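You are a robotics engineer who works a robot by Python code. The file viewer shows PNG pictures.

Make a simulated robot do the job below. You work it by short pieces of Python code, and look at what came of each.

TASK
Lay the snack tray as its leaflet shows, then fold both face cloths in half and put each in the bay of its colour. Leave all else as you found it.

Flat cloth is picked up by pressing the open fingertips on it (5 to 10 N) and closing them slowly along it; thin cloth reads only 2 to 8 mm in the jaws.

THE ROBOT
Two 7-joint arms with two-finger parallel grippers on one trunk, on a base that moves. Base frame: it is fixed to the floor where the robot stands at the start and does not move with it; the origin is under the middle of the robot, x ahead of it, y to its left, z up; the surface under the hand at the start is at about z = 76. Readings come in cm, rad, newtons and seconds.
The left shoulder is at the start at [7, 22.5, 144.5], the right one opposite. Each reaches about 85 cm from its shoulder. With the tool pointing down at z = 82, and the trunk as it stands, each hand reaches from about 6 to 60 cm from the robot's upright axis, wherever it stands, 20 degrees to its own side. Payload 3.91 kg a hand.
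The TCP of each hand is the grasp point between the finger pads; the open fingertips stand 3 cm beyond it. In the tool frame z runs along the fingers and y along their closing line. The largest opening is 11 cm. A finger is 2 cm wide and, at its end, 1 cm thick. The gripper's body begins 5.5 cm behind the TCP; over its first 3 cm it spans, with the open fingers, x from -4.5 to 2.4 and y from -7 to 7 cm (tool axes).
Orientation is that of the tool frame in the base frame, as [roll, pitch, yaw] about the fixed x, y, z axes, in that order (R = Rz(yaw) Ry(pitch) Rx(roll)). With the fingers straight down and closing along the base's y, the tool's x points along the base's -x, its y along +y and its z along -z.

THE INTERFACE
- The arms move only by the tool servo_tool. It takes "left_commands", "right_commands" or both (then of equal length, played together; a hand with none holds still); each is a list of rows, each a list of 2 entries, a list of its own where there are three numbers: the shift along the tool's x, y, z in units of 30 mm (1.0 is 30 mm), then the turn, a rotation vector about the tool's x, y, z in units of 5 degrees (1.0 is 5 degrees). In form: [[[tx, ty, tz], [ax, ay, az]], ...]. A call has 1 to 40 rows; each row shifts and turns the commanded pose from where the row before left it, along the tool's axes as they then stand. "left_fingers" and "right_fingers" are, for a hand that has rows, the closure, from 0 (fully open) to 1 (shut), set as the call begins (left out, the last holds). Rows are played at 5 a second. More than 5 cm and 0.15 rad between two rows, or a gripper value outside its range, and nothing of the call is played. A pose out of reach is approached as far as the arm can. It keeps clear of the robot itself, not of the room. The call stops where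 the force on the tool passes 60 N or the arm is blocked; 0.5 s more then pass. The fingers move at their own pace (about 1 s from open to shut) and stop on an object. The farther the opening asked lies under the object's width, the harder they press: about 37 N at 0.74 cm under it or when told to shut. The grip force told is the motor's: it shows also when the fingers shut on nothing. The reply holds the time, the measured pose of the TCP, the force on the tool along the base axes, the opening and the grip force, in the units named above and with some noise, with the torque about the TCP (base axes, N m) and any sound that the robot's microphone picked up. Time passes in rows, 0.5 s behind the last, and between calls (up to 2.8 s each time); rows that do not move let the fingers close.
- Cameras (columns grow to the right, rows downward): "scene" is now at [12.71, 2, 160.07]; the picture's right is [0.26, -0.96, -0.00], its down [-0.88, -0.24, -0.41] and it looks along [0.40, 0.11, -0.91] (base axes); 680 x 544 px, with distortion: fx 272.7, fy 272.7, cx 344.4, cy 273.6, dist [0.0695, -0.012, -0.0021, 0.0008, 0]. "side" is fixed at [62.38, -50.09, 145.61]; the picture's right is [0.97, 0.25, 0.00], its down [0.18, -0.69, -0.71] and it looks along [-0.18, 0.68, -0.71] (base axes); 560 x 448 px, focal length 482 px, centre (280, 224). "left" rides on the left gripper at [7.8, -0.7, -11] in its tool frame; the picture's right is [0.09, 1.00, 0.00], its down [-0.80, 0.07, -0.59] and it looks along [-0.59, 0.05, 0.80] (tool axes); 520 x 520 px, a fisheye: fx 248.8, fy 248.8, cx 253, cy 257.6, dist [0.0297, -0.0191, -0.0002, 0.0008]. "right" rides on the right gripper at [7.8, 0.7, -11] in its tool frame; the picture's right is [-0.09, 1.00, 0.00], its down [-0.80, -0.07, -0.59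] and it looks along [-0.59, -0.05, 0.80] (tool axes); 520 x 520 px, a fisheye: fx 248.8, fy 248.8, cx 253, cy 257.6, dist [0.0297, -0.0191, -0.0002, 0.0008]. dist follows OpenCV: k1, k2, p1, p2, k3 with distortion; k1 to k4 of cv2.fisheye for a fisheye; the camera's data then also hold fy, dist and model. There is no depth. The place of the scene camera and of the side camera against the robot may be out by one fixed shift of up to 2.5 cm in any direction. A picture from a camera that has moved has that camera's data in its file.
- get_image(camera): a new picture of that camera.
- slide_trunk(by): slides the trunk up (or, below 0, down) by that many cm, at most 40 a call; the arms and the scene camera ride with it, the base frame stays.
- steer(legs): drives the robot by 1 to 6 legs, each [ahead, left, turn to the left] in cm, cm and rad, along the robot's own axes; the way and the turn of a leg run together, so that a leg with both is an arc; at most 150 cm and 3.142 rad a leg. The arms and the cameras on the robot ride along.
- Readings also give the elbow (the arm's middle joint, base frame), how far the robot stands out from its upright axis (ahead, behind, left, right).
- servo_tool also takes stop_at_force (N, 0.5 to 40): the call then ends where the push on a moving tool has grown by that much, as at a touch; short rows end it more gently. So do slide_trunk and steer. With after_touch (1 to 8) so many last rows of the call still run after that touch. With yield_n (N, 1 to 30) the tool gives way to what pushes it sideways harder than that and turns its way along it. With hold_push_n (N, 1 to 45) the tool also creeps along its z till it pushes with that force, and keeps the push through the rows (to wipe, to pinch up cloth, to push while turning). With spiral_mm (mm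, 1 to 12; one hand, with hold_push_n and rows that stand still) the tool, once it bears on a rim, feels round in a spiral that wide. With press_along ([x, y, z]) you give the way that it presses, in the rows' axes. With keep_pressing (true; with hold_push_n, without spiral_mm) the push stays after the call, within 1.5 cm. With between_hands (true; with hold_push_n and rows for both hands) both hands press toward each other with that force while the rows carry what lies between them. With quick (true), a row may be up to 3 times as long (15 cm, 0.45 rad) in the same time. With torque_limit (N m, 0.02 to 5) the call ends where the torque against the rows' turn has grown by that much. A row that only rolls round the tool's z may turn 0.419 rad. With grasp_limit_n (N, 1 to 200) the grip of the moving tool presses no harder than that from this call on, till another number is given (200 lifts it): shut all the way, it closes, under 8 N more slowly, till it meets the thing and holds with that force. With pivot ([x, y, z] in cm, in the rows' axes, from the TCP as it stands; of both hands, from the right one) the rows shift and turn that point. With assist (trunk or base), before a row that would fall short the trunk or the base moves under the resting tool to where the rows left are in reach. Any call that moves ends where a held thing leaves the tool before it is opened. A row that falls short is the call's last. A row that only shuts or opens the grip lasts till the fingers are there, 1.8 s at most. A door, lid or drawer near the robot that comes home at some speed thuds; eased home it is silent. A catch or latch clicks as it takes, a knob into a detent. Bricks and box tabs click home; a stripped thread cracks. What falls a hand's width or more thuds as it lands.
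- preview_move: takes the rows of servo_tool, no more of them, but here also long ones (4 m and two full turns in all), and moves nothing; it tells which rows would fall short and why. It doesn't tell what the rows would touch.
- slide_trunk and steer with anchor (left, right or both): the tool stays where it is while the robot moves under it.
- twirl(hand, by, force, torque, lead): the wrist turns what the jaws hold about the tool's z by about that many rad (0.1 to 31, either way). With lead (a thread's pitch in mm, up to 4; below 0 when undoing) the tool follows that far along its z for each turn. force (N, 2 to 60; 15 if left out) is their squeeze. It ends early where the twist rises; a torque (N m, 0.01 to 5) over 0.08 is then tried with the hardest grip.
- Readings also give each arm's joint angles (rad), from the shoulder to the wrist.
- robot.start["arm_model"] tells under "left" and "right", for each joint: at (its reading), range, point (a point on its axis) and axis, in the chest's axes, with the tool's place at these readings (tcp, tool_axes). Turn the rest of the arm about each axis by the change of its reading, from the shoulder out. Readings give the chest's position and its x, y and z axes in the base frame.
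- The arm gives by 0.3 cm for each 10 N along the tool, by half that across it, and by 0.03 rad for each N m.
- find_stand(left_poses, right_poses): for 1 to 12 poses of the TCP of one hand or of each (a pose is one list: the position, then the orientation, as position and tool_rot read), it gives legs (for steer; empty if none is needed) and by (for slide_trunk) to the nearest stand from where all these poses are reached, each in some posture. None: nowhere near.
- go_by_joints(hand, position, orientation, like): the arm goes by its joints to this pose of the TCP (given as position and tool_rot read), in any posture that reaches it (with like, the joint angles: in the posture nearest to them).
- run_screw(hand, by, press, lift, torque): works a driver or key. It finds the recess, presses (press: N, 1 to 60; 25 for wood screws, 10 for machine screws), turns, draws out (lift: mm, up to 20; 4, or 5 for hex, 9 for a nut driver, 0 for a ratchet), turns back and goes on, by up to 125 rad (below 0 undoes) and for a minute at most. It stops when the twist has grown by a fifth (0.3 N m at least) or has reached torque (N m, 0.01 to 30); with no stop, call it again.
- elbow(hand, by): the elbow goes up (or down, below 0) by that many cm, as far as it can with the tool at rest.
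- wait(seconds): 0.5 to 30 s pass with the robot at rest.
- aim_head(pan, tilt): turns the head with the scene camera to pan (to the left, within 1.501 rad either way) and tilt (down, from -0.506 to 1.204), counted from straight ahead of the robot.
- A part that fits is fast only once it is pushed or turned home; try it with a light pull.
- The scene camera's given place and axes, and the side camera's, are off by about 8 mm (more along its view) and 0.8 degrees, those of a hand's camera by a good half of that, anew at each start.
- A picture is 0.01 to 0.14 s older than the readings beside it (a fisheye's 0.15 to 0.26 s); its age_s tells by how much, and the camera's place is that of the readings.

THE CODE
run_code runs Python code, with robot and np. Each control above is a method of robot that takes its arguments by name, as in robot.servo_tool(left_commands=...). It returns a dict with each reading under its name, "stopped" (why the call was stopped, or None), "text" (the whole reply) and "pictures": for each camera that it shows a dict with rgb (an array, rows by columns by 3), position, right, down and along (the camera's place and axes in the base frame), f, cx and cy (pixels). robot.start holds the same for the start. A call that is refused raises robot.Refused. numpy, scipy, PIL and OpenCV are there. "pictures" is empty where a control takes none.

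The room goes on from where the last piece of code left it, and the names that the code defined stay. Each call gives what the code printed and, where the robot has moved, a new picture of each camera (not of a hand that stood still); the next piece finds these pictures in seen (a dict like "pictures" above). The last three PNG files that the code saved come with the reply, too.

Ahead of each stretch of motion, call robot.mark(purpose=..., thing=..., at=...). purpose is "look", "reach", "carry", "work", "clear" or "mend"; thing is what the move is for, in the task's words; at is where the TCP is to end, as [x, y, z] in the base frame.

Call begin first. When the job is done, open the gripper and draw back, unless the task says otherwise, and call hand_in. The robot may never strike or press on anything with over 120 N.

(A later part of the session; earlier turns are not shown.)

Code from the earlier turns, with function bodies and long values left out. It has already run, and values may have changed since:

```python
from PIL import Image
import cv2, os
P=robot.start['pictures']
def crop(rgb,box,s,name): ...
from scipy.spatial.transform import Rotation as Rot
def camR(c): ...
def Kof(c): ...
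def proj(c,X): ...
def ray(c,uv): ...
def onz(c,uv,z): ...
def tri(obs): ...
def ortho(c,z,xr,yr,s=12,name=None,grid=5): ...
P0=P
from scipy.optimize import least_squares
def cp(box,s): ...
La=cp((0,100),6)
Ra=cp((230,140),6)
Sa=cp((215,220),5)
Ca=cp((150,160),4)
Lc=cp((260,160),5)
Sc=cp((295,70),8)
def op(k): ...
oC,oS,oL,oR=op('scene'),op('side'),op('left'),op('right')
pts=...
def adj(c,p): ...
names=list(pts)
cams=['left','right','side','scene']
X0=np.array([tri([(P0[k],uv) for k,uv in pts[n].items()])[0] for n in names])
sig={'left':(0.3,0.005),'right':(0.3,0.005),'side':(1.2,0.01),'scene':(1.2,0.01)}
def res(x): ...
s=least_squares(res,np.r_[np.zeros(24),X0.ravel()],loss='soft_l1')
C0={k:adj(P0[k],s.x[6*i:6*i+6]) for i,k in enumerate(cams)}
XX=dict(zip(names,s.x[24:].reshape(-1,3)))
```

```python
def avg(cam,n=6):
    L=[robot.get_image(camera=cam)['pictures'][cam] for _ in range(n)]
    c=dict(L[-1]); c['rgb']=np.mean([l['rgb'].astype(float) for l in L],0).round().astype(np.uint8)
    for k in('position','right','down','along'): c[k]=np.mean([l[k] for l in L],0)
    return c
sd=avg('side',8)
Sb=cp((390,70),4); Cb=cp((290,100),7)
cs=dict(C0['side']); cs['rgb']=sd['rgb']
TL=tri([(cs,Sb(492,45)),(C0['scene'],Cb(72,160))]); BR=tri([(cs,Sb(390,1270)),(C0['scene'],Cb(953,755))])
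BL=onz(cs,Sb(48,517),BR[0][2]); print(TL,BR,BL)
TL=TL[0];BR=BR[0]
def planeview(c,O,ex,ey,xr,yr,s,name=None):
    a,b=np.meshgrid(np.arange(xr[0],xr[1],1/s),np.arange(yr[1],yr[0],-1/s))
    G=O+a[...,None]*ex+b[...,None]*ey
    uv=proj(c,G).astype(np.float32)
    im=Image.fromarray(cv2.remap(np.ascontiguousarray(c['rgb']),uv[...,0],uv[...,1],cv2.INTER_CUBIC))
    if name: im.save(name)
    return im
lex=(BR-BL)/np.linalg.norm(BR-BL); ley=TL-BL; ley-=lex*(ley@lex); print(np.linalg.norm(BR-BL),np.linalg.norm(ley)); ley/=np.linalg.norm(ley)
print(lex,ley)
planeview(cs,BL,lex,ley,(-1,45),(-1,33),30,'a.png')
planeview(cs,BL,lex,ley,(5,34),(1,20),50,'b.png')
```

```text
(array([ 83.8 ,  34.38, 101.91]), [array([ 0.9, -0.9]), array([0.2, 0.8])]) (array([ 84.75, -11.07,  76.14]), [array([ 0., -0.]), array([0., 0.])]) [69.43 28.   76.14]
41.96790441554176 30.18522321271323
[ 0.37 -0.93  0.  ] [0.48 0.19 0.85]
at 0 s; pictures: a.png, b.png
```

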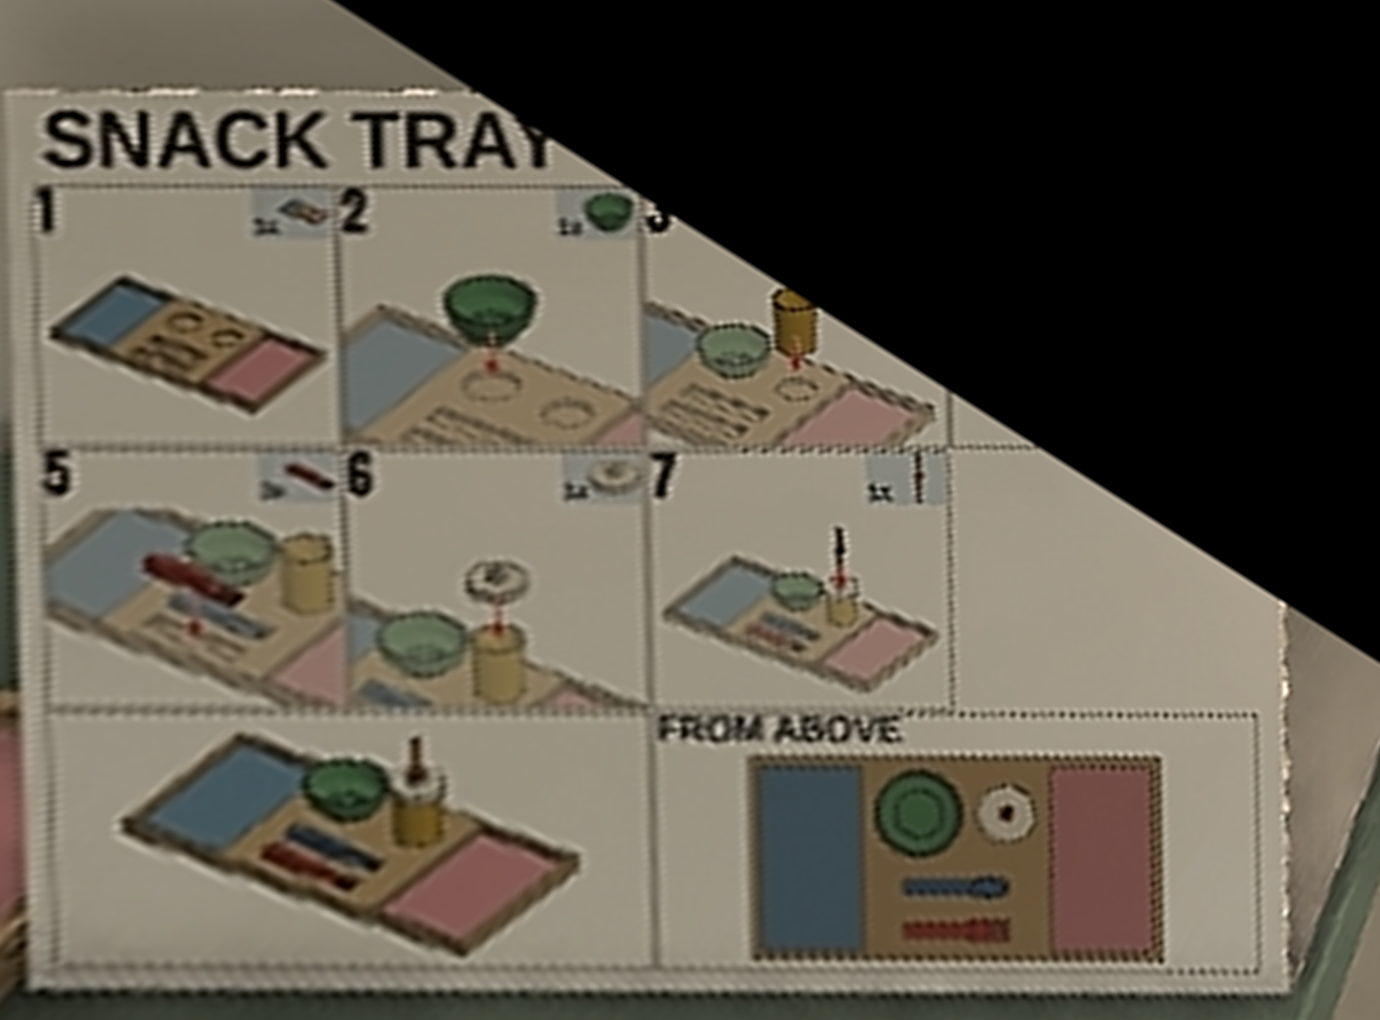

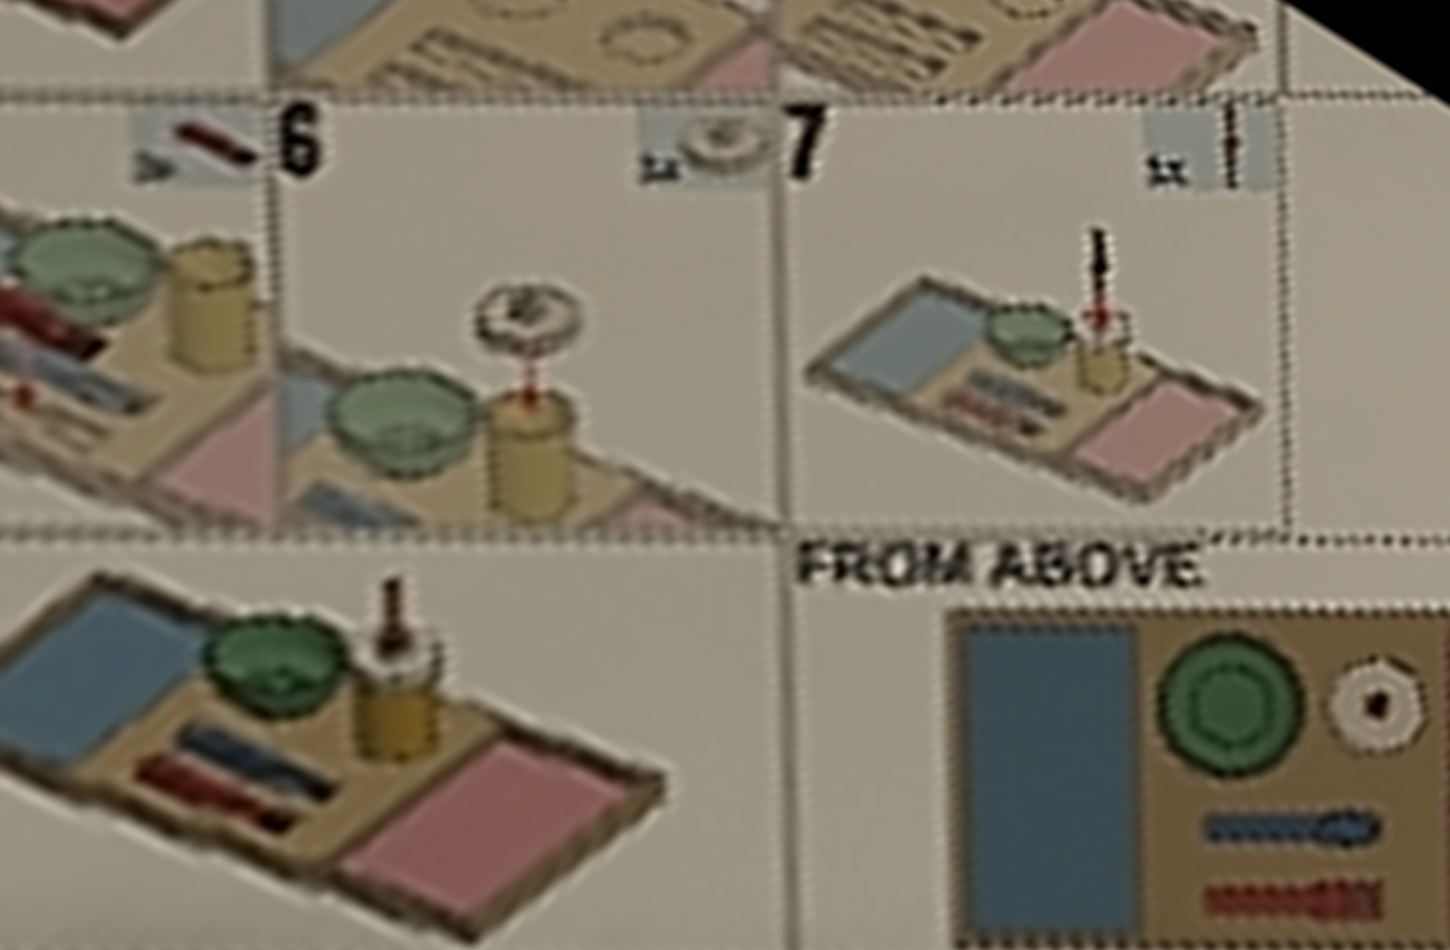

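```python
TH=np.radians(21.0); EV=np.array([np.cos(TH),np.sin(TH),0]); EU=np.array([-np.sin(TH),np.cos(TH),0]); EZ=np.array([0,0,1.])
def T(v,u,z=0): return v*EV+u*EU+z*EZ
def toT(X): X=np.asarray(X,float); return np.array([X@EV,X@EU,X[...,2]]).T
for n in names: print(n,toT(XX[n]))
print('leg R', toT(onz(C0['scene'],(401,353),0)), toT(onz(C0['scene'],(397,348),0)))
crop(P0['right']['rgb'],(180,0,500,200),4,'a.png')
crop(P0['side']['rgb'],(0,150,260,448),4,'b.png')
AM=robot.start['arm_model']
def fk(side,q,allpts=False):
    m=AM[side]; R=np.eye(3); t=np.zeros(3); out=[]
    for i in range(7):
        a=np.array(m['axis'][i]); a=a/np.linalg.norm(a); p=np.array(m['point'][i])
        out.append(R@p+t)
        Ri=Rot.from_rotvec(a*(q[i]-m['at'][i])).as_matrix()
        t=R@(p-Ri@p)+t; R=R@Ri
    tcp=R@np.array(m['tcp'])+t; Rt=R@np.array(m['tool_axes']).T
    return (tcp,Rt,out) if allpts else (tcp,Rt)
def ik(side,pos,Rt,chest,q0=None):
    cp_,cR=chest; p=cR.T@(np.array(pos)-cp_); Rc=cR.T@Rt
    m=AM[side]; rg=np.array(m['range']); q0=np.array(m['at']) if q0 is None else np.array(q0)
    def f(q):
        a,b=fk(side,q); return np.r_[a-p,30*Rot.from_matrix(b@Rc.T).as_rotvec(),0.05*(q-q0)]
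    s=least_squares(f,np.clip(q0,rg[:,0]+.06,rg[:,1]-.06),bounds=(rg[:,0]+.05,rg[:,1]-.05))
    return s.x,np.linalg.norm(s.fun[:6])
def Rz(a): return Rot.from_euler('z',a).as_matrix()
RD=np.diag([-1.,1,-1])
def down(yawdeg,tilt=0):  # yaw 0: camera toward -x; tilt>0: fingers lean away from the camera side
    return Rz(np.radians(yawdeg))@Rot.from_euler('y',-np.radians(tilt)).as_matrix()@RD
print(down(0,45))
```

```text
lidhole [45.86 -8.15 77.14]
strawL [ 50.78 -15.15  76.63]
strawR [ 50.73 -26.77  75.83]
collar [ 50.79 -19.94  76.27]
pinkFR [54.43  2.79 75.27]
pinkNR [34.47  3.5  75.21]
pinkFL [55.   22.7  75.38]
pinkNL [35.2  23.62 75.  ]
blueFL [54.39 48.1  74.92]
tabNR [ 30.76 -41.72  74.33]
pbayNR [62.12  3.47 77.08]
pbayNL [62.05 15.5  77.16]
bowlrec [78.47 30.86 76.85]
slot1NL [63.42 32.65 77.1 ]
slot2NL [68.42 32.63 77.16]
slot1NR [63.4  20.   77.13]
slot2NR [68.35 19.96 77.14]
bbayFR [84.7  37.83 76.48]
bbayFL [84.66 49.69 76.57]
cuptop [ 40.8  -29.1   82.73]
bowltop [ 63.69 -16.62  79.29]
leafBR [ 75.12 -40.74  76.23]
leg R [ 33.6  -38.08   0.  ] [ 36.52 -36.36   0.  ]
[[-0.71  0.    0.71]
 [ 0.    1.    0.  ]
 [-0.71  0.   -0.71]]
at 0 s; pictures: a.png, b.png
```

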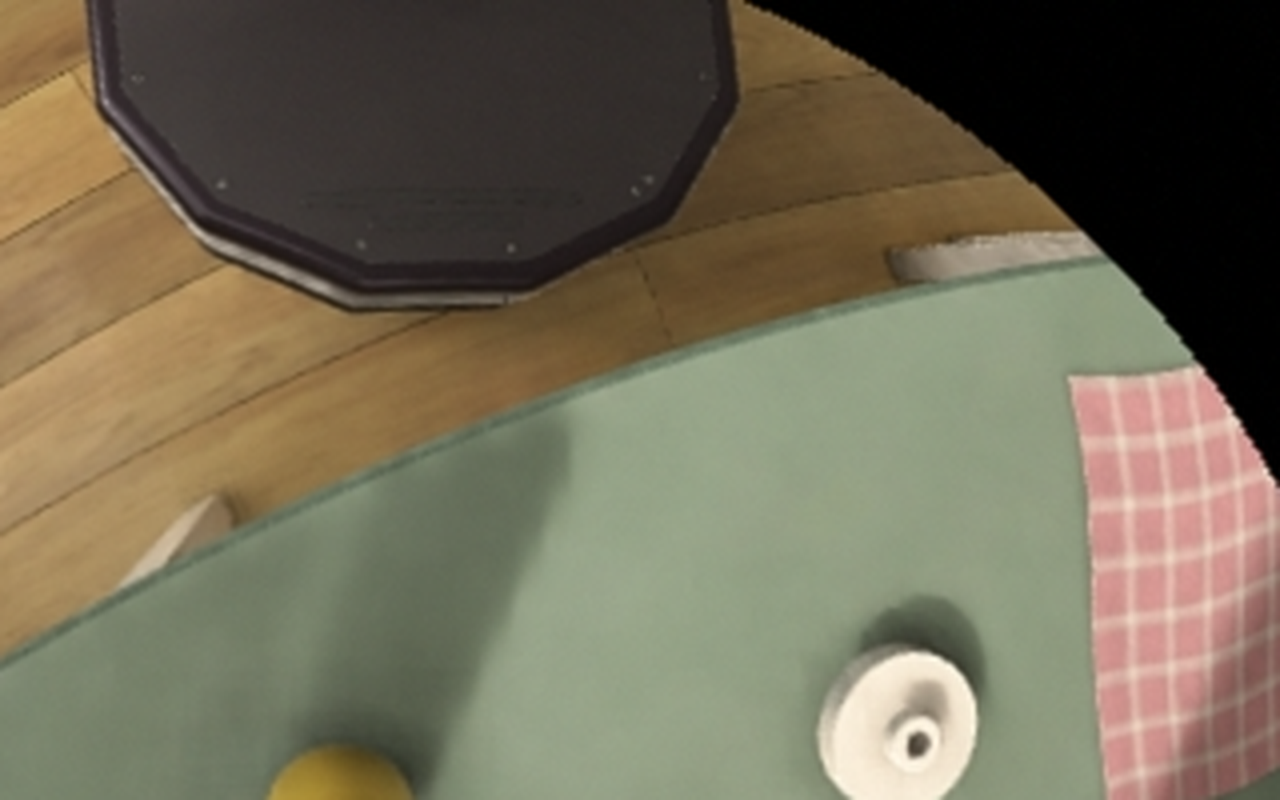

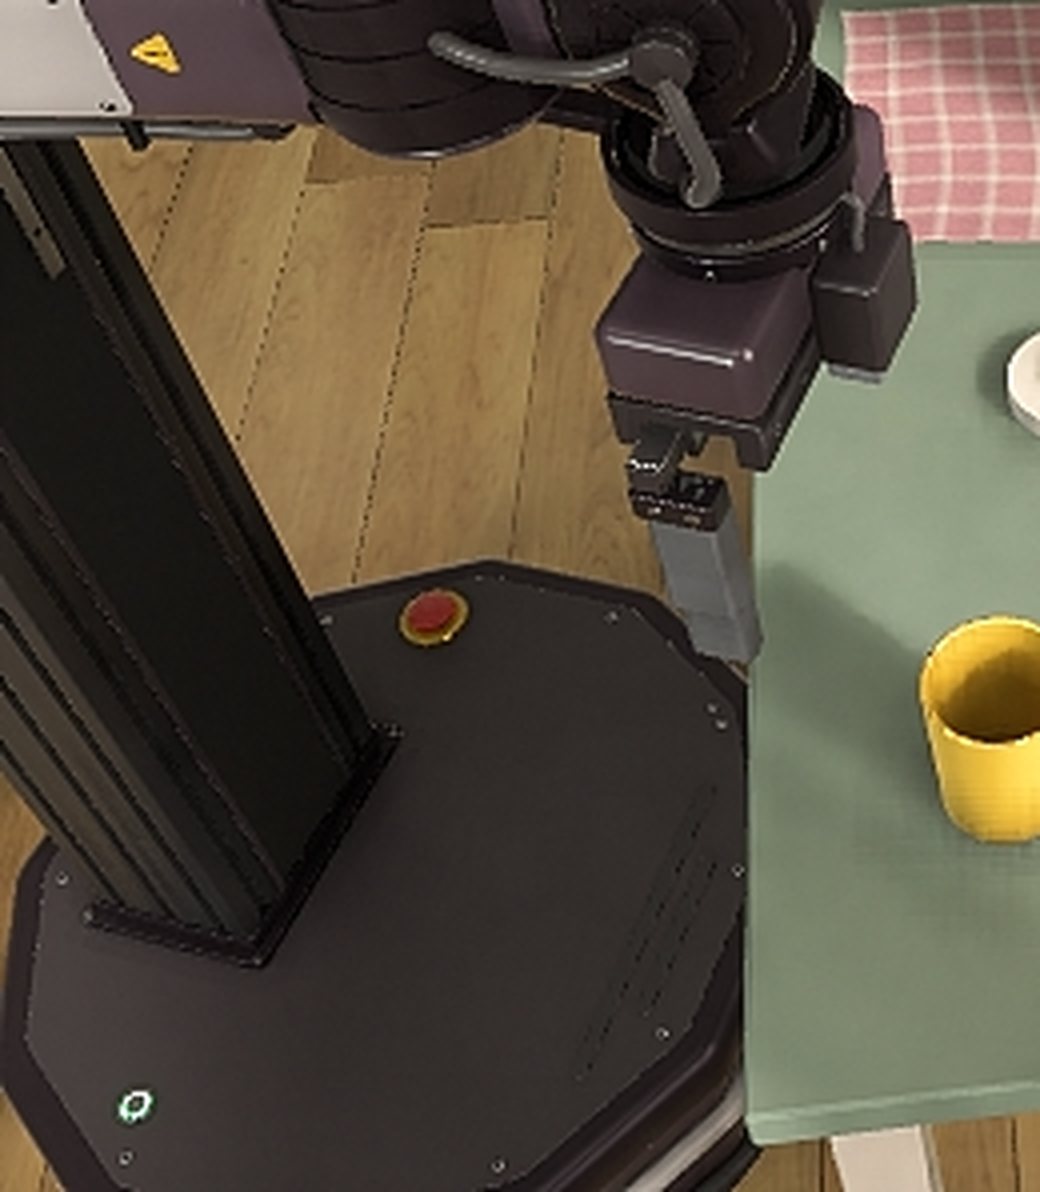

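```python
poses={
'bowl':(T(63.7,-16.6,80.5),down(10)),
'bowlrec':(T(78.5,30.9,81.5),down(21)),
'bowlrecH':(T(78.5,30.9,92),down(21)),
'cup':(T(40.8,-29.1,82.5),down(0)),
'cuprec':(T(78.5,21,83),down(-69)),
'spoon':(T(63.6,-33,78.3),down(21)),
'spoonH':(T(63.6,-33,88),down(21)),
'spoonP':(T(70,28.5,80),down(-69)),
'forkP':(T(65,28.5,80),down(-69)),
'lid':(T(45.9,-8.1,78.3),down(10)),
'lidP':(T(78.5,21,92),down(-69)),
'straw':(T(50.8,-16,78.3),down(111,-45)),
'strawP':(T(77,21,100),down(21,45)),
}
def chest_of(v,u,h,z): return (T(v,u,z)+Rz(np.radians(h))@np.array([.5,0,0]),Rz(np.radians(h)))
for (v,u,h,z) in [(12,-10,0,124),(15,-8,0,124),(15,-8,0,128),(17,-7,0,128),(15,-5,-10,128),(18,-6,5,126)]:
    print((v,u,h,z),'leg gap',np.hypot(33.5-v,-35.5-u)-28.3)
    ch=chest_of(v,u,h,z)
    for n,(p,R) in poses.items():
        best=None
        for q7 in(-2,0,2):
            q,e=ik('left',p,R,ch,[0.8,0.1,0,0.9,0,-1.6,q7])
            if best is None or e<best[1]-1e-2: best=(q,e)
        print('  ',n,best[0],'%.2f'%best[1])
```

```text
(12, -10, 0, 124) leg gap 5.054160160315835
   bowl [ 0.39  0.03 -0.56  1.34  1.19 -1.82 -0.48] 0.00
   bowlrec [ 0.67  0.45  0.56  0.73  0.79 -1.5  -1.13] 0.00
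   bowlrecH [ 0.61  0.58  0.33  0.99  0.87 -1.88 -1.09] 0.00
   cup [ 0.33 -0.   -1.22  1.63  1.06 -1.93  0.17] 0.00
   cuprec [ 0.47  0.3   0.49  1.14  0.18 -1.7  -1.95] 0.00
   spoon [ 0.6  -0.35 -0.39  0.8   0.49 -1.48  0.4 ] 0.00
   spoonH [ 0.76 -0.35 -0.6   0.84  1.18 -1.78 -0.14] 0.00
   spoonP [ 0.23  0.24  0.74  1.36  0.11 -1.7  -2.09] 0.00
   forkP [ 0.11  0.15  0.81  1.55  0.1  -1.74 -2.13] 0.00
   lid [-0.17  0.37 -0.73  2.02  1.1  -1.74 -0.13] 0.00
   lidP [ 0.51  0.36  0.45  1.3   0.17 -1.92 -1.93] 0.00
   straw [-0.09  0.65 -0.42  1.85 -0.88 -0.33 -2.77] 0.00
   strawP [ 0.51 -0.12  0.76  1.91  0.85 -1.43 -1.35] 0.00
(15, -8, 0, 124) leg gap 4.843626838353099
   bowl [ 0.36  0.04 -0.66  1.41  1.17 -1.84 -0.37] 0.00
   bowlrec [ 0.52  0.39  0.51  0.97  0.93 -1.63 -1.19] 0.00
   bowlrecH [ 0.43  0.5   0.44  1.28  0.62 -1.96 -0.84] 0.00
   cup [ 0.34 -0.06 -1.3   1.58  1.09 -1.93  0.22] 0.00
   cuprec [ 0.36  0.24  0.48  1.32  0.2  -1.75 -1.93] 0.00
   spoon [ 0.56 -0.35 -0.47  0.87  0.35 -1.51  0.59] 0.00
   spoonH [ 0.7  -0.35 -0.68  0.94  1.05 -1.81  0.05] 0.00
   spoonP [ 0.14  0.16  0.74  1.52  0.12 -1.73 -2.08] 0.00
   forkP [ 0.03  0.06  0.8   1.69  0.11 -1.76 -2.12] 0.00
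   lid [-0.13  0.4  -0.88  2.04  1.1  -1.74  0.01] 0.00
   lidP [ 0.42  0.26  0.52  1.47  0.   -1.96 -1.78] 0.51
   straw [-0.09  0.67 -0.54  1.91 -0.77 -0.37 -2.75] 0.00
   strawP [ 0.38 -0.15  0.67  2.04  0.9  -1.46 -1.3 ] 0.00
(15, -8, 0, 128) leg gap 4.843626838353099
   bowl [ 0.35 -0.14 -0.49  1.2   1.42 -1.62 -0.73] 0.00
   bowlrec [ 0.55  0.34  0.62  0.86  0.84 -1.47 -1.17] 0.00
   bowlrecH [ 0.45  0.49  0.38  1.14  0.9  -1.87 -1.08] 0.00
   cup [ 0.28 -0.13 -1.27  1.43  1.3  -1.81 -0.02] 0.00
   cuprec [ 0.35  0.22  0.5   1.22  0.19 -1.64 -1.94] 0.00
   spoon [ 0.58 -0.35 -0.43  0.72  0.17 -1.39  0.74] 0.00
   spoonH [ 0.6  -0.35 -0.57  0.96  0.7  -1.67  0.33] 0.00
   spoonP [ 0.14  0.15  0.75  1.41  0.11 -1.62 -2.08] 0.00
   forkP [ 0.03  0.05  0.81  1.59  0.1  -1.65 -2.12] 0.00
   lid [-0.17  0.24 -0.82  1.87  1.39 -1.61 -0.37] 0.00
   lidP [ 0.38  0.27  0.46  1.42  0.19 -1.88 -1.92] 0.00
   straw [-0.08  0.64 -0.59  1.78 -0.69 -0.32 -2.85] 0.00
   strawP [ 0.51 -0.34  0.9   2.    0.73 -1.32 -1.41] 0.00
(17, -7, 0, 128) leg gap 4.631747600150224
   bowl [ 0.32 -0.11 -0.58  1.25  1.42 -1.66 -0.65] 0.00
   bowlrec [ 0.47  0.3   0.6   0.99  0.91 -1.53 -1.21] 0.00
   bowlrecH [ 0.35  0.47  0.39  1.28  0.87 -1.92 -1.02] 0.00
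   cup [ 0.28 -0.17 -1.32  1.4   1.32 -1.81 -0.  ] 0.00
   cuprec [ 0.28  0.18  0.49  1.33  0.2  -1.67 -1.93] 0.00
   spoon [ 0.55 -0.35 -0.48  0.76  0.11 -1.4   0.84] 0.00
   spoonH [ 0.56 -0.35 -0.61  1.01  0.62 -1.69  0.43] 0.00
   spoonP [ 0.09  0.1   0.75  1.51  0.12 -1.64 -2.08] 0.00
   forkP [-0.02 -0.01  0.81  1.67  0.11 -1.65 -2.12] 0.00
   lid [-0.16  0.27 -0.91  1.88  1.41 -1.61 -0.3 ] 0.00
   lidP [ 0.31  0.24  0.46  1.52  0.19 -1.91 -1.9 ] 0.00
   straw [-0.08  0.65 -0.66  1.81 -0.62 -0.35 -2.84] 0.00
   strawP [ 0.29 -0.35  0.91  2.11 -0.06 -1.35 -0.61] 0.00
(15, -5, -10, 128) leg gap 7.372117963473936
   bowl [ 0.3  -0.01 -0.47  1.32  1.42 -1.7  -0.61] 0.00
   bowlrec [ 0.38  0.38  0.78  1.03  0.92 -1.54 -1.23] 0.00
   bowlrecH [ 0.22  0.52  0.61  1.31  0.87 -1.94 -1.04] 0.00
   cup [ 0.29 -0.08 -1.19  1.45  1.31 -1.82  0.05] 0.00
   cuprec [ 0.22  0.22  0.69  1.36  0.22 -1.68 -1.96] 0.00
   spoon [ 0.58 -0.35 -0.27  0.74  0.65 -1.36  0.32] 0.00
   spoonH [ 0.71 -0.35 -0.47  0.81  1.33 -1.63 -0.21] 0.00
   spoonP [ 0.06  0.1   0.95  1.53  0.13 -1.64 -2.12] 0.00
   forkP [-0.03 -0.02  1.01  1.69  0.12 -1.65 -2.16] 0.00
   lid [-0.24  0.25 -0.73  1.91  1.42 -1.59 -0.3 ] 0.00
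   lidP [ 0.24  0.28  0.66  1.55  0.2  -1.92 -1.93] 0.00
   straw [-0.18  0.74 -0.58  1.85 -0.51 -0.31 -2.76] 0.00
   strawP [ 0.52 -0.31  1.07  2.1   0.76 -1.35 -1.46] 0.00
(18, -6, 5, 126) leg gap 5.024165405903265
   bowl [ 0.39 -0.13 -0.74  1.23  1.38 -1.74 -0.55] 0.00
   bowlrec [ 0.47  0.27  0.41  1.05  0.96 -1.62 -1.17] 0.00
   bowlrecH [ 0.39  0.41  0.32  1.37  0.66 -1.96 -0.81] 0.00
   cup [ 0.31 -0.25 -1.4   1.36  1.26 -1.85  0.06] 0.00
   cuprec [ 0.32  0.16  0.35  1.37  0.21 -1.72 -1.89] 0.00
   spoon [ 0.73 -0.35 -0.62  0.6  -0.72 -1.29  1.67] 1.07
   spoonH [ 0.5  -0.35 -0.63  1.14  0.08 -1.71  0.91] 2.28
   spoonP [ 0.09  0.09  0.6   1.57  0.14 -1.7  -2.03] 0.00
   forkP [-0.03 -0.    0.66  1.74  0.12 -1.71 -2.06] 0.00
   lid [-0.04  0.32 -1.08  1.92  1.21 -1.7  -0.02] 0.00
   lidP [ 0.36  0.21  0.33  1.53  0.19 -1.96 -1.85] 0.00
   straw [-0.01  0.57 -0.71  1.83 -0.71 -0.43 -2.83] 0.00
   strawP [ 0.32 -0.32  0.56  2.09  0.91 -1.36 -1.35] 0.00
at 0 s; pictures: none, as the robot has not moved
```

```python
from scipy.spatial.transform import Slerp
S={'last':robot.start}
def upd(r):
    if 'left_position' in r: S['last']=r
    return r
def pose(h,r=None):
    r=r or S['last']; return np.array(r[h+'_position'],float),Rot.from_euler('xyz',r[h+'_tool_rot']).as_matrix()
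def dense(p0,R0,wps,rad=4.0):
    # polyline with rounded corners; orientation by slerp along it
    Ps=[np.array(p0,float)]+[np.array(w[0],float) for w in wps]; Rs=[R0]+[w[1] for w in wps]
    L=[max(np.linalg.norm(Ps[i+1]-Ps[i]),30*Rot.from_matrix(Rs[i+1]@Rs[i].T).magnitude(),1e-3) for i in range(len(Ps)-1)]
    s=np.r_[0,np.cumsum(L)]; ss=np.linspace(0,s[-1],600)
    Pl=lambda t:np.stack([np.interp(t,s,[p[k] for p in Ps]) for k in range(3)],-1)
    Pd=Pl(ss)
    for i in range(1,len(Ps)-1):
        r=min(rad,L[i-1]*.5,L[i]*.5); m=abs(ss-s[i])<r; t=((ss[m]-s[i]+r)/(2*r))[:,None]
        Pd[m]=(1-t)**2*Pl(s[i]-r)+2*t*(1-t)*Ps[i]+t**2*Pl(s[i]+r)
    return ss,Pd,Slerp(s,Rot.from_matrix(Rs))
def prof(n):
    k=np.arange(n)+.5; w=np.minimum(1,np.minimum(k/2.0,(n-k)/2.5)); return np.cumsum(w)/w.sum(),w.max()/w.sum()
def nrows(Ltot,step):
    n=1
    while prof(n)[1]*Ltot>step: n+=1
    return n
def torows(p0,R0,seq):
    rows=[];p,R=p0,R0
    for pn,Rn in seq:
        rows.append([(R.T@(pn-p)/3).tolist(),(Rot.from_matrix(R.T@Rn).as_rotvec()/np.radians(5)).tolist()]); p,R=pn,Rn
    return rows
def plan(h,wps,step=3.8,n=None,rad=4.0,start=None):
    p0,R0=start or pose(h); ss,Pd,sl=dense(p0,R0,wps,rad)
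    n=n or nrows(ss[-1],step); f=np.clip(prof(n)[0],0,1)*ss[-1]
    seq=[(np.array([np.interp(t,ss,Pd[:,k]) for k in range(3)]),sl(min(t,ss[-1])).as_matrix()) for t in f]
    return torows(p0,R0,seq)
ZERO=[[0,0,0],[0,0,0]]
def show(r,hs=('left',)):
    print('t',r['clock'],'stopped',r['stopped'])
    for h in hs:
        p,R=pose(h,r); print(h,'T',toT(p),'rpy',np.degrees(r[h+'_tool_rot']).round(1),'F',r[h+'_force'],'M',r[h+'_moment'],'w',r[h+'_width'],'g',r[h+'_gripper_force'],'q',r[h+'_joint angles'])
    extra=[l for l in r['text'].split('\n') if not l.startswith(('clock','left_','right_','trunk travel','robot x','stands out','chest','head pan'))]
    print(extra,'chest z',r['chest position'][2])
def go(h,wps,fingers=None,step=3.8,n=None,rad=4.0,hold=0,quiet=False,**kw):
    rows=plan(h,wps,step,n,rad)+[ZERO]*hold
    a={h+'_commands':rows}
    if fingers is not None: a[h+'_fingers']=float(fingers)
    r=upd(robot.servo_tool(**a,**kw))
    if not quiet: show(r,(h,))
    return r
def prev(h,wps,**k):
    r=robot.preview_move(**{h+'_commands':plan(h,wps,**k)}); print(r['text']); return r
prev('right',[([30,-37,103],down(-25))])
for (v,u,h,z) in [(17,-7,-5,130),(16,-7.5,-6,129)]:
    print((v,u,h,z),T(v,u),'leg gap',np.hypot(33.5-v,-35.5-u)-28.3)
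    ch=chest_of(v,u,h,z)
    for n,(p,R) in poses.items():
        best=None
        for q7 in(-2,0,2):
            q,e=ik('left',p,R,ch,[0.8,0.1,0,0.9,0,-1.6,q7])
            if best is None or e<best[1]-1e-2: best=(q,e)
        print('  ',n,best[0],'%.2f'%best[1])
def p6(p,R): return list(map(float,p))+Rot.from_matrix(R).as_euler('xyz').tolist()
print(robot.find_stand(left_poses=[p6(*poses[k]) for k in poses if k!='forkP'])['text'])
```

```text
right hand would fall short: row 5, 6, 7, 8, 9, 10 (row 5: the arm would meet the robot's body; short by 1.9 cm and 0.035 rad; another posture of the arm reaches the last pose; with assist the robot looks for a place from which the rows are in reach)
(17, -7, -5, 130) [18.38 -0.44  0.  ] leg gap 4.631747600150224
   bowl [ 0.25 -0.14 -0.41  1.28  1.42 -1.54 -0.72] 0.00
   bowlrec [ 0.42  0.32  0.76  0.99  0.87 -1.47 -1.23] 0.00
   bowlrecH [ 0.26  0.47  0.54  1.28  0.89 -1.88 -1.08] 0.00
   cup [ 0.22 -0.15 -1.24  1.38  1.42 -1.73 -0.09] 0.00
   cuprec [ 0.23  0.19  0.63  1.33  0.2  -1.63 -1.97] 0.00
   spoon [ 0.5  -0.35 -0.38  0.77  0.46 -1.35  0.51] 0.00
   spoonH [ 0.58 -0.35 -0.57  0.93  1.1  -1.63  0.01] 0.00
   spoonP [ 0.06  0.08  0.89  1.48  0.11 -1.59 -2.12] 0.00
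   forkP [-0.03 -0.03  0.96  1.64  0.09 -1.6  -2.17] 0.00
   lid [-0.36  0.04 -0.61  1.86  1.42 -1.39 -0.57] 0.00
   lidP [ 0.24  0.24  0.6   1.54  0.19 -1.87 -1.94] 0.00
   straw [-0.14  0.71 -0.67  1.8  -0.5  -0.28 -2.84] 0.00
   strawP [ 1.24 -0.35  1.63  2.05  1.08 -1.06 -2.49] 0.00
(16, -7.5, -6, 129) [17.63 -1.27  0.  ] leg gap 4.718933962198111
   bowl [ 0.26 -0.06 -0.46  1.32  1.42 -1.64 -0.68] 0.00
   bowlrec [ 0.43  0.36  0.77  0.96  0.87 -1.49 -1.23] 0.00
   bowlrecH [ 0.28  0.51  0.56  1.25  0.89 -1.89 -1.09] 0.00
   cup [ 0.25 -0.08 -1.24  1.47  1.34 -1.79  0.01] 0.00
   cuprec [ 0.25  0.21  0.65  1.32  0.2  -1.65 -1.98] 0.00
   spoon [ 0.51 -0.35 -0.35  0.8   0.6  -1.36  0.36] 0.00
   spoonH [ 0.64 -0.35 -0.55  0.88  1.3  -1.65 -0.19] 0.00
   spoonP [ 0.08  0.11  0.92  1.47  0.11 -1.61 -2.13] 0.00
   forkP [-0.01 -0.01  0.98  1.64  0.09 -1.63 -2.17] 0.00
   lid [-0.32  0.16 -0.66  1.9   1.42 -1.49 -0.46] 0.00
   lidP [ 0.26  0.27  0.62  1.52  0.19 -1.89 -1.95] 0.00
   straw [-0.17  0.74 -0.61  1.83 -0.53 -0.28 -2.81] 0.00
   strawP [ 0.58 -0.35  1.12  2.07  0.72 -1.34 -1.53] 0.00
legs: [[22.5, 0.0, 0.0], [0.0, 0.0, -0.262]]
by: -20.0
at 0 s; pictures: scene, side
```

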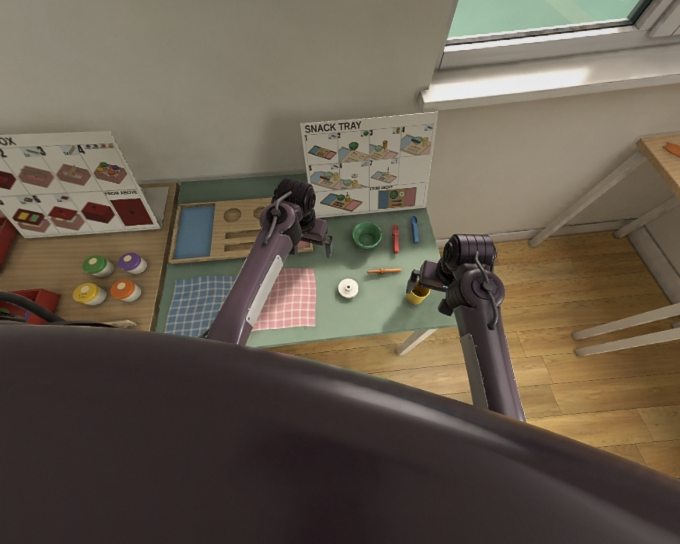

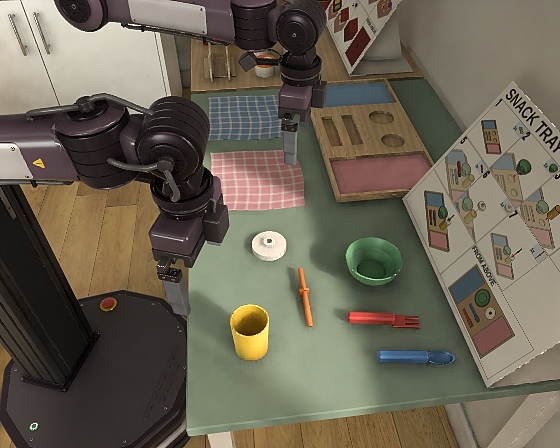

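```python
for p,y in [([36,-38,103],-20),([38,-40,103],-20),([34,-44,103],-30),([40,-36,103],-10)]:
    print(p); prev('right',[(p,down(y))])
for (v,u,h,z) in [(17,-6,-12,129),(18,-5,-15,129)]:
    print((v,u,h,z),T(v,u),'leg gap',np.hypot(33.5-v,-35.5-u)-28.3)
    ch=chest_of(v,u,h,z)
    for n,(p,R) in poses.items():
        best=None
        for q7 in(-2,0,2):
            q,e=ik('left',p,R,ch,[0.8,0.1,0,0.9,0,-1.6,q7])
            if best is None or e<best[1]-1e-2: best=(q,e)
        print('  ',n,best[0],'%.2f'%best[1])
```

```text
[36, -38, 103]
right hand would fall short: row 5, 6, 7, 8, 9, 10 (row 5: the arm would meet the robot's body; short by 3.4 cm and 0.052 rad; another posture of the arm reaches the last pose; with assist the robot looks for a place from which the rows are in reach)
[38, -40, 103]
right hand would fall short: row 5, 6, 7, 8, 9, 10 (row 5: the arm would meet the robot's body; short by 3.6 cm and 0.052 rad; another posture of the arm reaches the last pose; with assist the robot looks for a place from which the rows are in reach)
[34, -44, 103]
right hand would fall short: row 5, 6, 7, 8, 9, 10, 11 (row 5: the arm would meet the robot's body; short by 2.3 cm and 0.035 rad; another posture of the arm reaches the last pose; with assist the robot looks for a place from which the rows are in reach)
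[40, -36, 103]
right hand would fall short: row 4, 5, 6, 7, 8, 9 (row 4: the arm would meet the robot's body; short by 1.2 cm and 0.0 rad; another posture of the arm reaches the last pose; with assist the robot looks for a place from which the rows are in reach)
(17, -6, -12, 129) [18.02  0.49  0.  ] leg gap 5.500887562311139
   bowl [ 0.2   0.04 -0.46  1.42  1.41 -1.69 -0.58] 0.00
   bowlrec [ 0.3   0.36  0.88  1.09  0.92 -1.55 -1.27] 0.00
   bowlrecH [ 0.12  0.49  0.73  1.38  0.84 -1.93 -1.06] 0.00
   cup [ 0.25 -0.04 -1.22  1.5   1.33 -1.8   0.09] 0.00
   cuprec [ 0.15  0.18  0.78  1.43  0.21 -1.67 -2.  ] 0.00
   spoon [ 0.49 -0.35 -0.27  0.84  0.84 -1.34  0.15] 0.00
   spoonH [ 0.63 -0.24 -0.62  0.96  1.42 -1.76 -0.2 ] 0.00
   spoonP [ 0.02  0.06  1.06  1.56  0.11 -1.62 -2.17] 0.00
   forkP [-0.04 -0.07  1.13  1.71  0.1  -1.63 -2.22] 0.00
   lid [-0.4   0.12 -0.6   1.95  1.42 -1.44 -0.43] 0.00
   lidP [ 0.16  0.24  0.76  1.62  0.18 -1.92 -1.96] 0.00
   straw [-0.24  0.81 -0.64  1.88 -0.38 -0.27 -2.76] 0.00
   strawP [ 0.6  -0.34  1.25  2.15  0.7  -1.38 -1.56] 0.00
(18, -5, -15, 129) [18.6   1.78  0.  ] leg gap 5.9125707891120065
   bowl [ 0.16  0.07 -0.46  1.49  1.39 -1.71 -0.5 ] 0.00
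   bowlrec [ 0.22  0.34  0.94  1.18  0.93 -1.58 -1.28] 0.00
   bowlrecH [ 0.04  0.45  0.82  1.47  0.81 -1.95 -1.03] 0.00
   cup [ 0.25 -0.03 -1.22  1.51  1.34 -1.8   0.14] 0.00
   cuprec [ 0.1   0.15  0.85  1.5   0.21 -1.69 -2.01] 0.00
   spoon [ 0.47 -0.35 -0.24  0.87  0.94 -1.33  0.08] 0.00
   spoonH [ 0.61 -0.17 -0.67  1.03  1.42 -1.83 -0.13] 0.00
   spoonP [-0.    0.01  1.13  1.61  0.11 -1.62 -2.19] 0.00
   forkP [-0.05 -0.12  1.21  1.75  0.1  -1.63 -2.25] 0.00
   lid [-0.44  0.1  -0.59  1.97  1.42 -1.41 -0.39] 0.00
   lidP [ 0.11  0.21  0.83  1.69  0.18 -1.93 -1.96] 0.00
   straw [-0.26  0.85 -0.67  1.91 -0.28 -0.28 -2.74] 0.00
   strawP [ 0.61 -0.34  1.32  2.2   0.72 -1.39 -1.6 ] 0.00
at 0 s; pictures: scene, side
```

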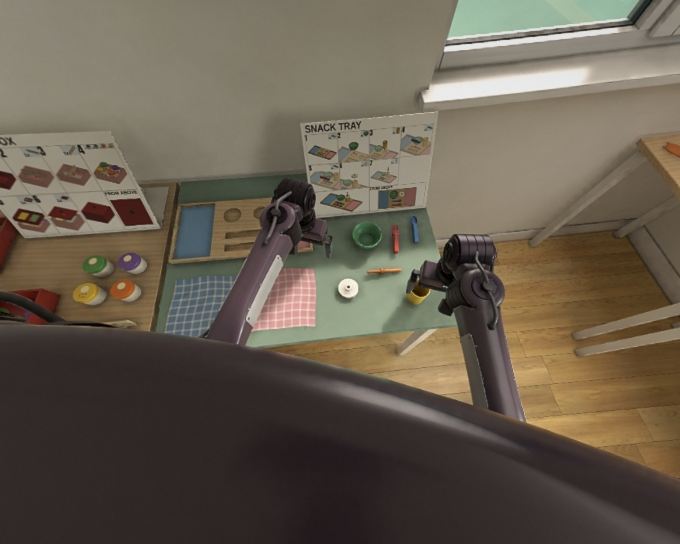

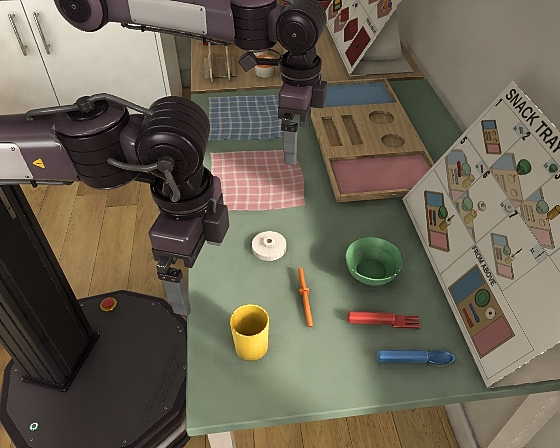

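```python
def rel(stand,p,R):
    v,u,h,z=stand; r=S['last']; x,y,hd=r['robot x, y, heading']; cz=r['chest position'][2]
    A=Rz(hd-np.radians(h))
    return A@(np.array(p)-T(v,u,z))+np.array([x,y,cz]),A@R
def pv(h,seq,stand=None):
    if stand: seq=[rel(stand,*s) for s in seq]
    r=robot.preview_move(**{h+'_commands':torows(*pose(h),seq)}); return r['text']
def up(pr,z): return (np.r_[pr[0][:2],z],pr[1])
for st in [(17,-6,-12,129),(17,-7,-5,130),(18,-5,-20,129),(16,-7,-12,126)]:
    print(st)
    for k in poses:
        print('  ',k,pv('left',[up(poses[k],max(90,poses[k][0][2])),poses[k]],st))
for p,y in [([28,-28,100],-20),([24,-30,100],-30),([30,-38,97],-20),([25,-36,97],0),([30,-36,100],-60),([30,-36,100],20)]:
    print(p,y,pv('right',[(np.array(p,float),down(y))]))
```

```text
(17, -6, -12, 129)
   bowl every row is in reach
   bowlrec every row is in reach
   bowlrecH left hand would fall short: row 1, 2 (row 1: the arm would meet the robot's body; short by 31.7 cm and 0.384 rad; another posture of the arm reaches the last pose; with assist the robot looks for a place from which the rows are in reach)
   cup left hand would fall short: row 1, 2 (row 1: the arm would meet the other arm; short by 3.0 cm and 0.017 rad; another posture of the arm reaches the last pose; with assist the robot looks for a place from which the rows are in reach)
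   cuprec every row is in reach
   spoon left hand would fall short: row 2 (row 2: the arm would meet the robot's body; short by 10.4 cm and 0.0 rad; another posture of the arm reaches the last pose; with assist the robot looks for a place from which the rows are in reach)
   spoonH every row is in reach
   spoonP every row is in reach
   forkP every row is in reach
   lid every row is in reach
   lidP every row is in reach
   straw left hand would fall short: row 1, 2 (row 1: the arm would meet the robot's body; short by 17.0 cm and 1.798 rad; another posture of the arm reaches the last pose; with assist the robot looks for a place from which the rows are in reach)
   strawP every row is in reach
(17, -7, -5, 130)
   bowl every row is in reach
   bowlrec every row is in reach
   bowlrecH every row is in reach
   cup left hand would fall short: row 1, 2 (row 1: the arm would meet the other arm; short by 4.6 cm and 0.017 rad; the last pose is in reach with the trunk moved by -30.0 cm; with assist the robot looks for a place from which the rows are in reach)
   cuprec every row is in reach
   spoon left hand would fall short: row 1, 2 (row 1: the arm would meet the robot's body; short by 6.8 cm and 0.105 rad; another posture of the arm reaches the last pose; with assist the robot looks for a place from which the rows are in reach)
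   spoonH left hand would fall short: row 1, 2 (row 1: the arm would meet the robot's body; short by 6.8 cm and 0.105 rad; another posture of the arm reaches the last pose; with assist the robot looks for a place from which the rows are in reach)
   spoonP every row is in reach
   forkP every row is in reach
   lid every row is in reach
   lidP every row is in reach
   straw left hand would fall short: row 1, 2 (row 1: the arm would meet the robot's body; short by 17.8 cm and 1.693 rad; another posture of the arm reaches the last pose; with assist the robot looks for a place from which the rows are in reach)
   strawP every row is in reach
(18, -5, -20, 129)
   bowl every row is in reach
   bowlrec every row is in reach
   bowlrecH left hand would fall short: row 1, 2 (row 1: the arm would meet the robot's body; short by 40.0 cm and 0.524 rad; another posture of the arm reaches the last pose; with assist the robot looks for a place from which the rows are in reach)
   cup every row is in reach
   cuprec every row is in reach
   spoon every row is in reach
   spoonH every row is in reach
   spoonP every row is in reach
   forkP every row is in reach
   lid every row is in reach
   lidP every row is in reach
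   straw left hand would fall short: row 1, 2 (row 1: the arm would meet the robot's body; short by 16.8 cm and 1.92 rad; another posture of the arm reaches the last pose; with assist the robot looks for a place from which the rows are in reach)
   strawP every row is in reach
(16, -7, -12, 126)
   bowl every row is in reach
   bowlrec left hand would fall short: row 1 (row 1: the arm would meet the robot's body; short by 34.1 cm and 0.401 rad; another posture of the arm reaches the last pose; with assist the robot looks for a place from which the rows are in reach)
   bowlrecH left hand would fall short: row 1, 2 (row 1: the arm would meet the robot's body; short by 38.1 cm and 0.436 rad; another posture of the arm reaches the last pose; with assist the robot looks for a place from which the rows are in reach)
   cup left hand would fall short: row 1, 2 (row 1: the arm would meet the other arm; short by 1.2 cm and 0.0 rad; another posture of the arm reaches the last pose; with assist the robot looks for a place from which the rows are in reach)
   cuprec every row is in reach
   spoon left hand would fall short: row 2 (row 2: the arm would meet the robot's body; short by 4.9 cm and 0.0 rad; another posture of the arm reaches the last pose; with assist the robot looks for a place from which the rows are in reach)
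   spoonH every row is in reach
   spoonP every row is in reach
   forkP every row is in reach
   lid every row is in reach
   lidP every row is in reach
   straw left hand would fall short: row 1, 2 (row 1: the arm would meet the robot's body; short by 17.9 cm and 1.833 rad; another posture of the arm reaches the last pose; with assist the robot looks for a place from which the rows are in reach)
   strawP every row is in reach
[28, -28, 100] -20 every row is in reach
[24, -30, 100] -30 right hand would fall short: row 1 (row 1: the arm would meet the robot's body; short by 2.2 cm and 0.052 rad; another posture of the arm reaches the last pose; with assist the robot looks for a place from which the rows are in reach)
[30, -38, 97] -20 every row is in reach
[25, -36, 97] 0 right hand would fall short: row 1 (row 1: the arm would meet the robot's body; short by 8.0 cm and 0.0 rad; another posture of the arm reaches the last pose; with assist the robot looks for a place from which the rows are in reach)
[30, -36, 100] -60 every row is in reach
[30, -36, 100] 20 right hand would fall short: row 1 (row 1: the arm would meet the robot's body; short by 18.1 cm and 0.244 rad; another posture of the arm reaches the last pose; with assist the robot looks for a place from which the rows are in reach)
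at 0 s; pictures: scene, side
```

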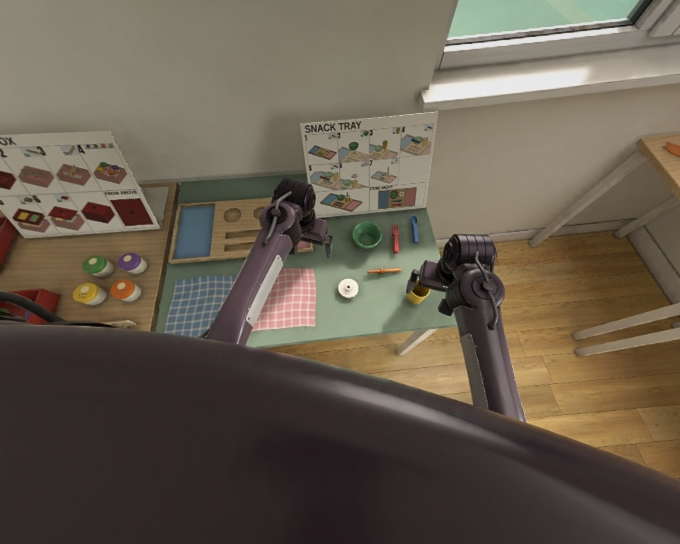

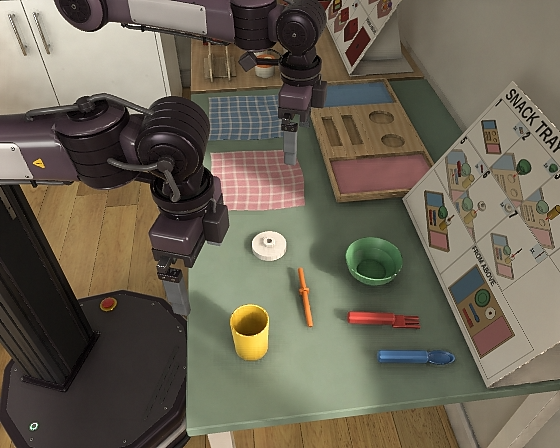

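```python
def pp(a,b,za=89,zb=89): return [up(a,za),a,up(a,za),up(b,zb),b,up(b,zb)]
for st in [(18,-5,-18,129),(18,-5,-15,130),(19,-4,-15,130)]:
    print(st)
    for yb in (21,0,-20):
        bw=(poses['bowl'][0],down(yb)); br=(poses['bowlrec'][0],down(21))
        sq=pp(bw,br)+pp(poses['spoon'],poses['spoonP'])
        print(yb,pv('left',sq,st))
    sq=pp(poses['spoon'],poses['spoonP'])+[up(poses['lid'],90),up(poses['straw'],90),poses['straw'],up(poses['straw'],90),poses['strawP']]
    print(pv('left',sq,st))
```

```text
(18, -5, -18, 129)
21 left hand would fall short: row 4, 5, 6, 7, 10, 11, 12 (row 4: the arm would meet the robot's body; short by 36.7 cm and 0.0 rad; another posture of the arm reaches the last pose; with assist the robot looks for a place from which the rows are in reach)
0 left hand would fall short: row 4, 5, 6, 7, 10, 11, 12 (row 4: the arm would meet the robot's body; short by 48.4 cm and 0.367 rad; another posture of the arm reaches the last pose; with assist the robot looks for a place from which the rows are in reach)
-20 left hand would fall short: row 1, 2, 3, 4, 5, 6, 7, 10, 11, 12 (row 1: the arm would meet the robot's body; short by 6.0 cm and 0.035 rad; another posture of the arm reaches the last pose; with assist the robot looks for a place from which the rows are in reach)
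left hand would fall short: row 4, 5, 6, 7, 8, 9, 10, 11 (row 4: the arm would meet the robot's body; short by 46.4 cm and 1.169 rad; another posture of the arm reaches the last pose; with assist the robot looks for a place from which the rows are in reach)
(18, -5, -15, 130)
21 left hand would fall short: row 4, 5, 6, 7, 8, 9 (row 4: the arm would meet the robot's body; short by 34.8 cm and 0.0 rad; another posture of the arm reaches the last pose; with assist the robot looks for a place from which the rows are in reach)
0 left hand would fall short: row 4, 5, 6, 7, 8, 9 (row 4: the arm would meet the robot's body; short by 44.8 cm and 0.332 rad; another posture of the arm reaches the last pose; with assist the robot looks for a place from which the rows are in reach)
-20 left hand would fall short: row 1, 3, 4, 5, 6, 7, 8, 9, 10, 11, 12 (row 1: the arm would meet the robot's body; short by 4.6 cm and 0.052 rad; another posture of the arm reaches the last pose; with assist the robot looks for a place from which the rows are in reach)
left hand would fall short: row 2, 3, 4, 5, 6, 7, 8, 9, 10, 11 (row 2: the arm would meet the robot's body; short by 8.6 cm and 0.0 rad; another posture of the arm reaches the last pose; with assist the robot looks for a place from which the rows are in reach)
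(19, -4, -15, 130)
21 left hand would fall short: row 4, 5, 6, 7, 8, 9, 10, 11, 12 (row 4: the arm would meet the robot's body; short by 33.4 cm and 0.0 rad; another posture of the arm reaches the last pose; with assist the robot looks for a place from which the rows are in reach)
0 left hand would fall short: row 4, 5, 6, 7, 8, 9, 10, 11, 12 (row 4: the arm would meet the robot's body; short by 43.4 cm and 0.332 rad; another posture of the arm reaches the last pose; with assist the robot looks for a place from which the rows are in reach)
-20 left hand would fall short: row 1, 3, 4, 5, 6, 7, 8, 9, 10, 11, 12 (row 1: the arm would meet the robot's body; short by 4.9 cm and 0.052 rad; another posture of the arm reaches the last pose; with assist the robot looks for a place from which the rows are in reach)
left hand would fall short: row 2, 3, 4, 5, 6, 7, 8, 9, 10, 11 (row 2: the arm would meet the robot's body; short by 10.7 cm and 0.0 rad; another posture of the arm reaches the last pose; with assist the robot looks for a place from which the rows are in reach)
at 0 s; pictures: scene, side
```

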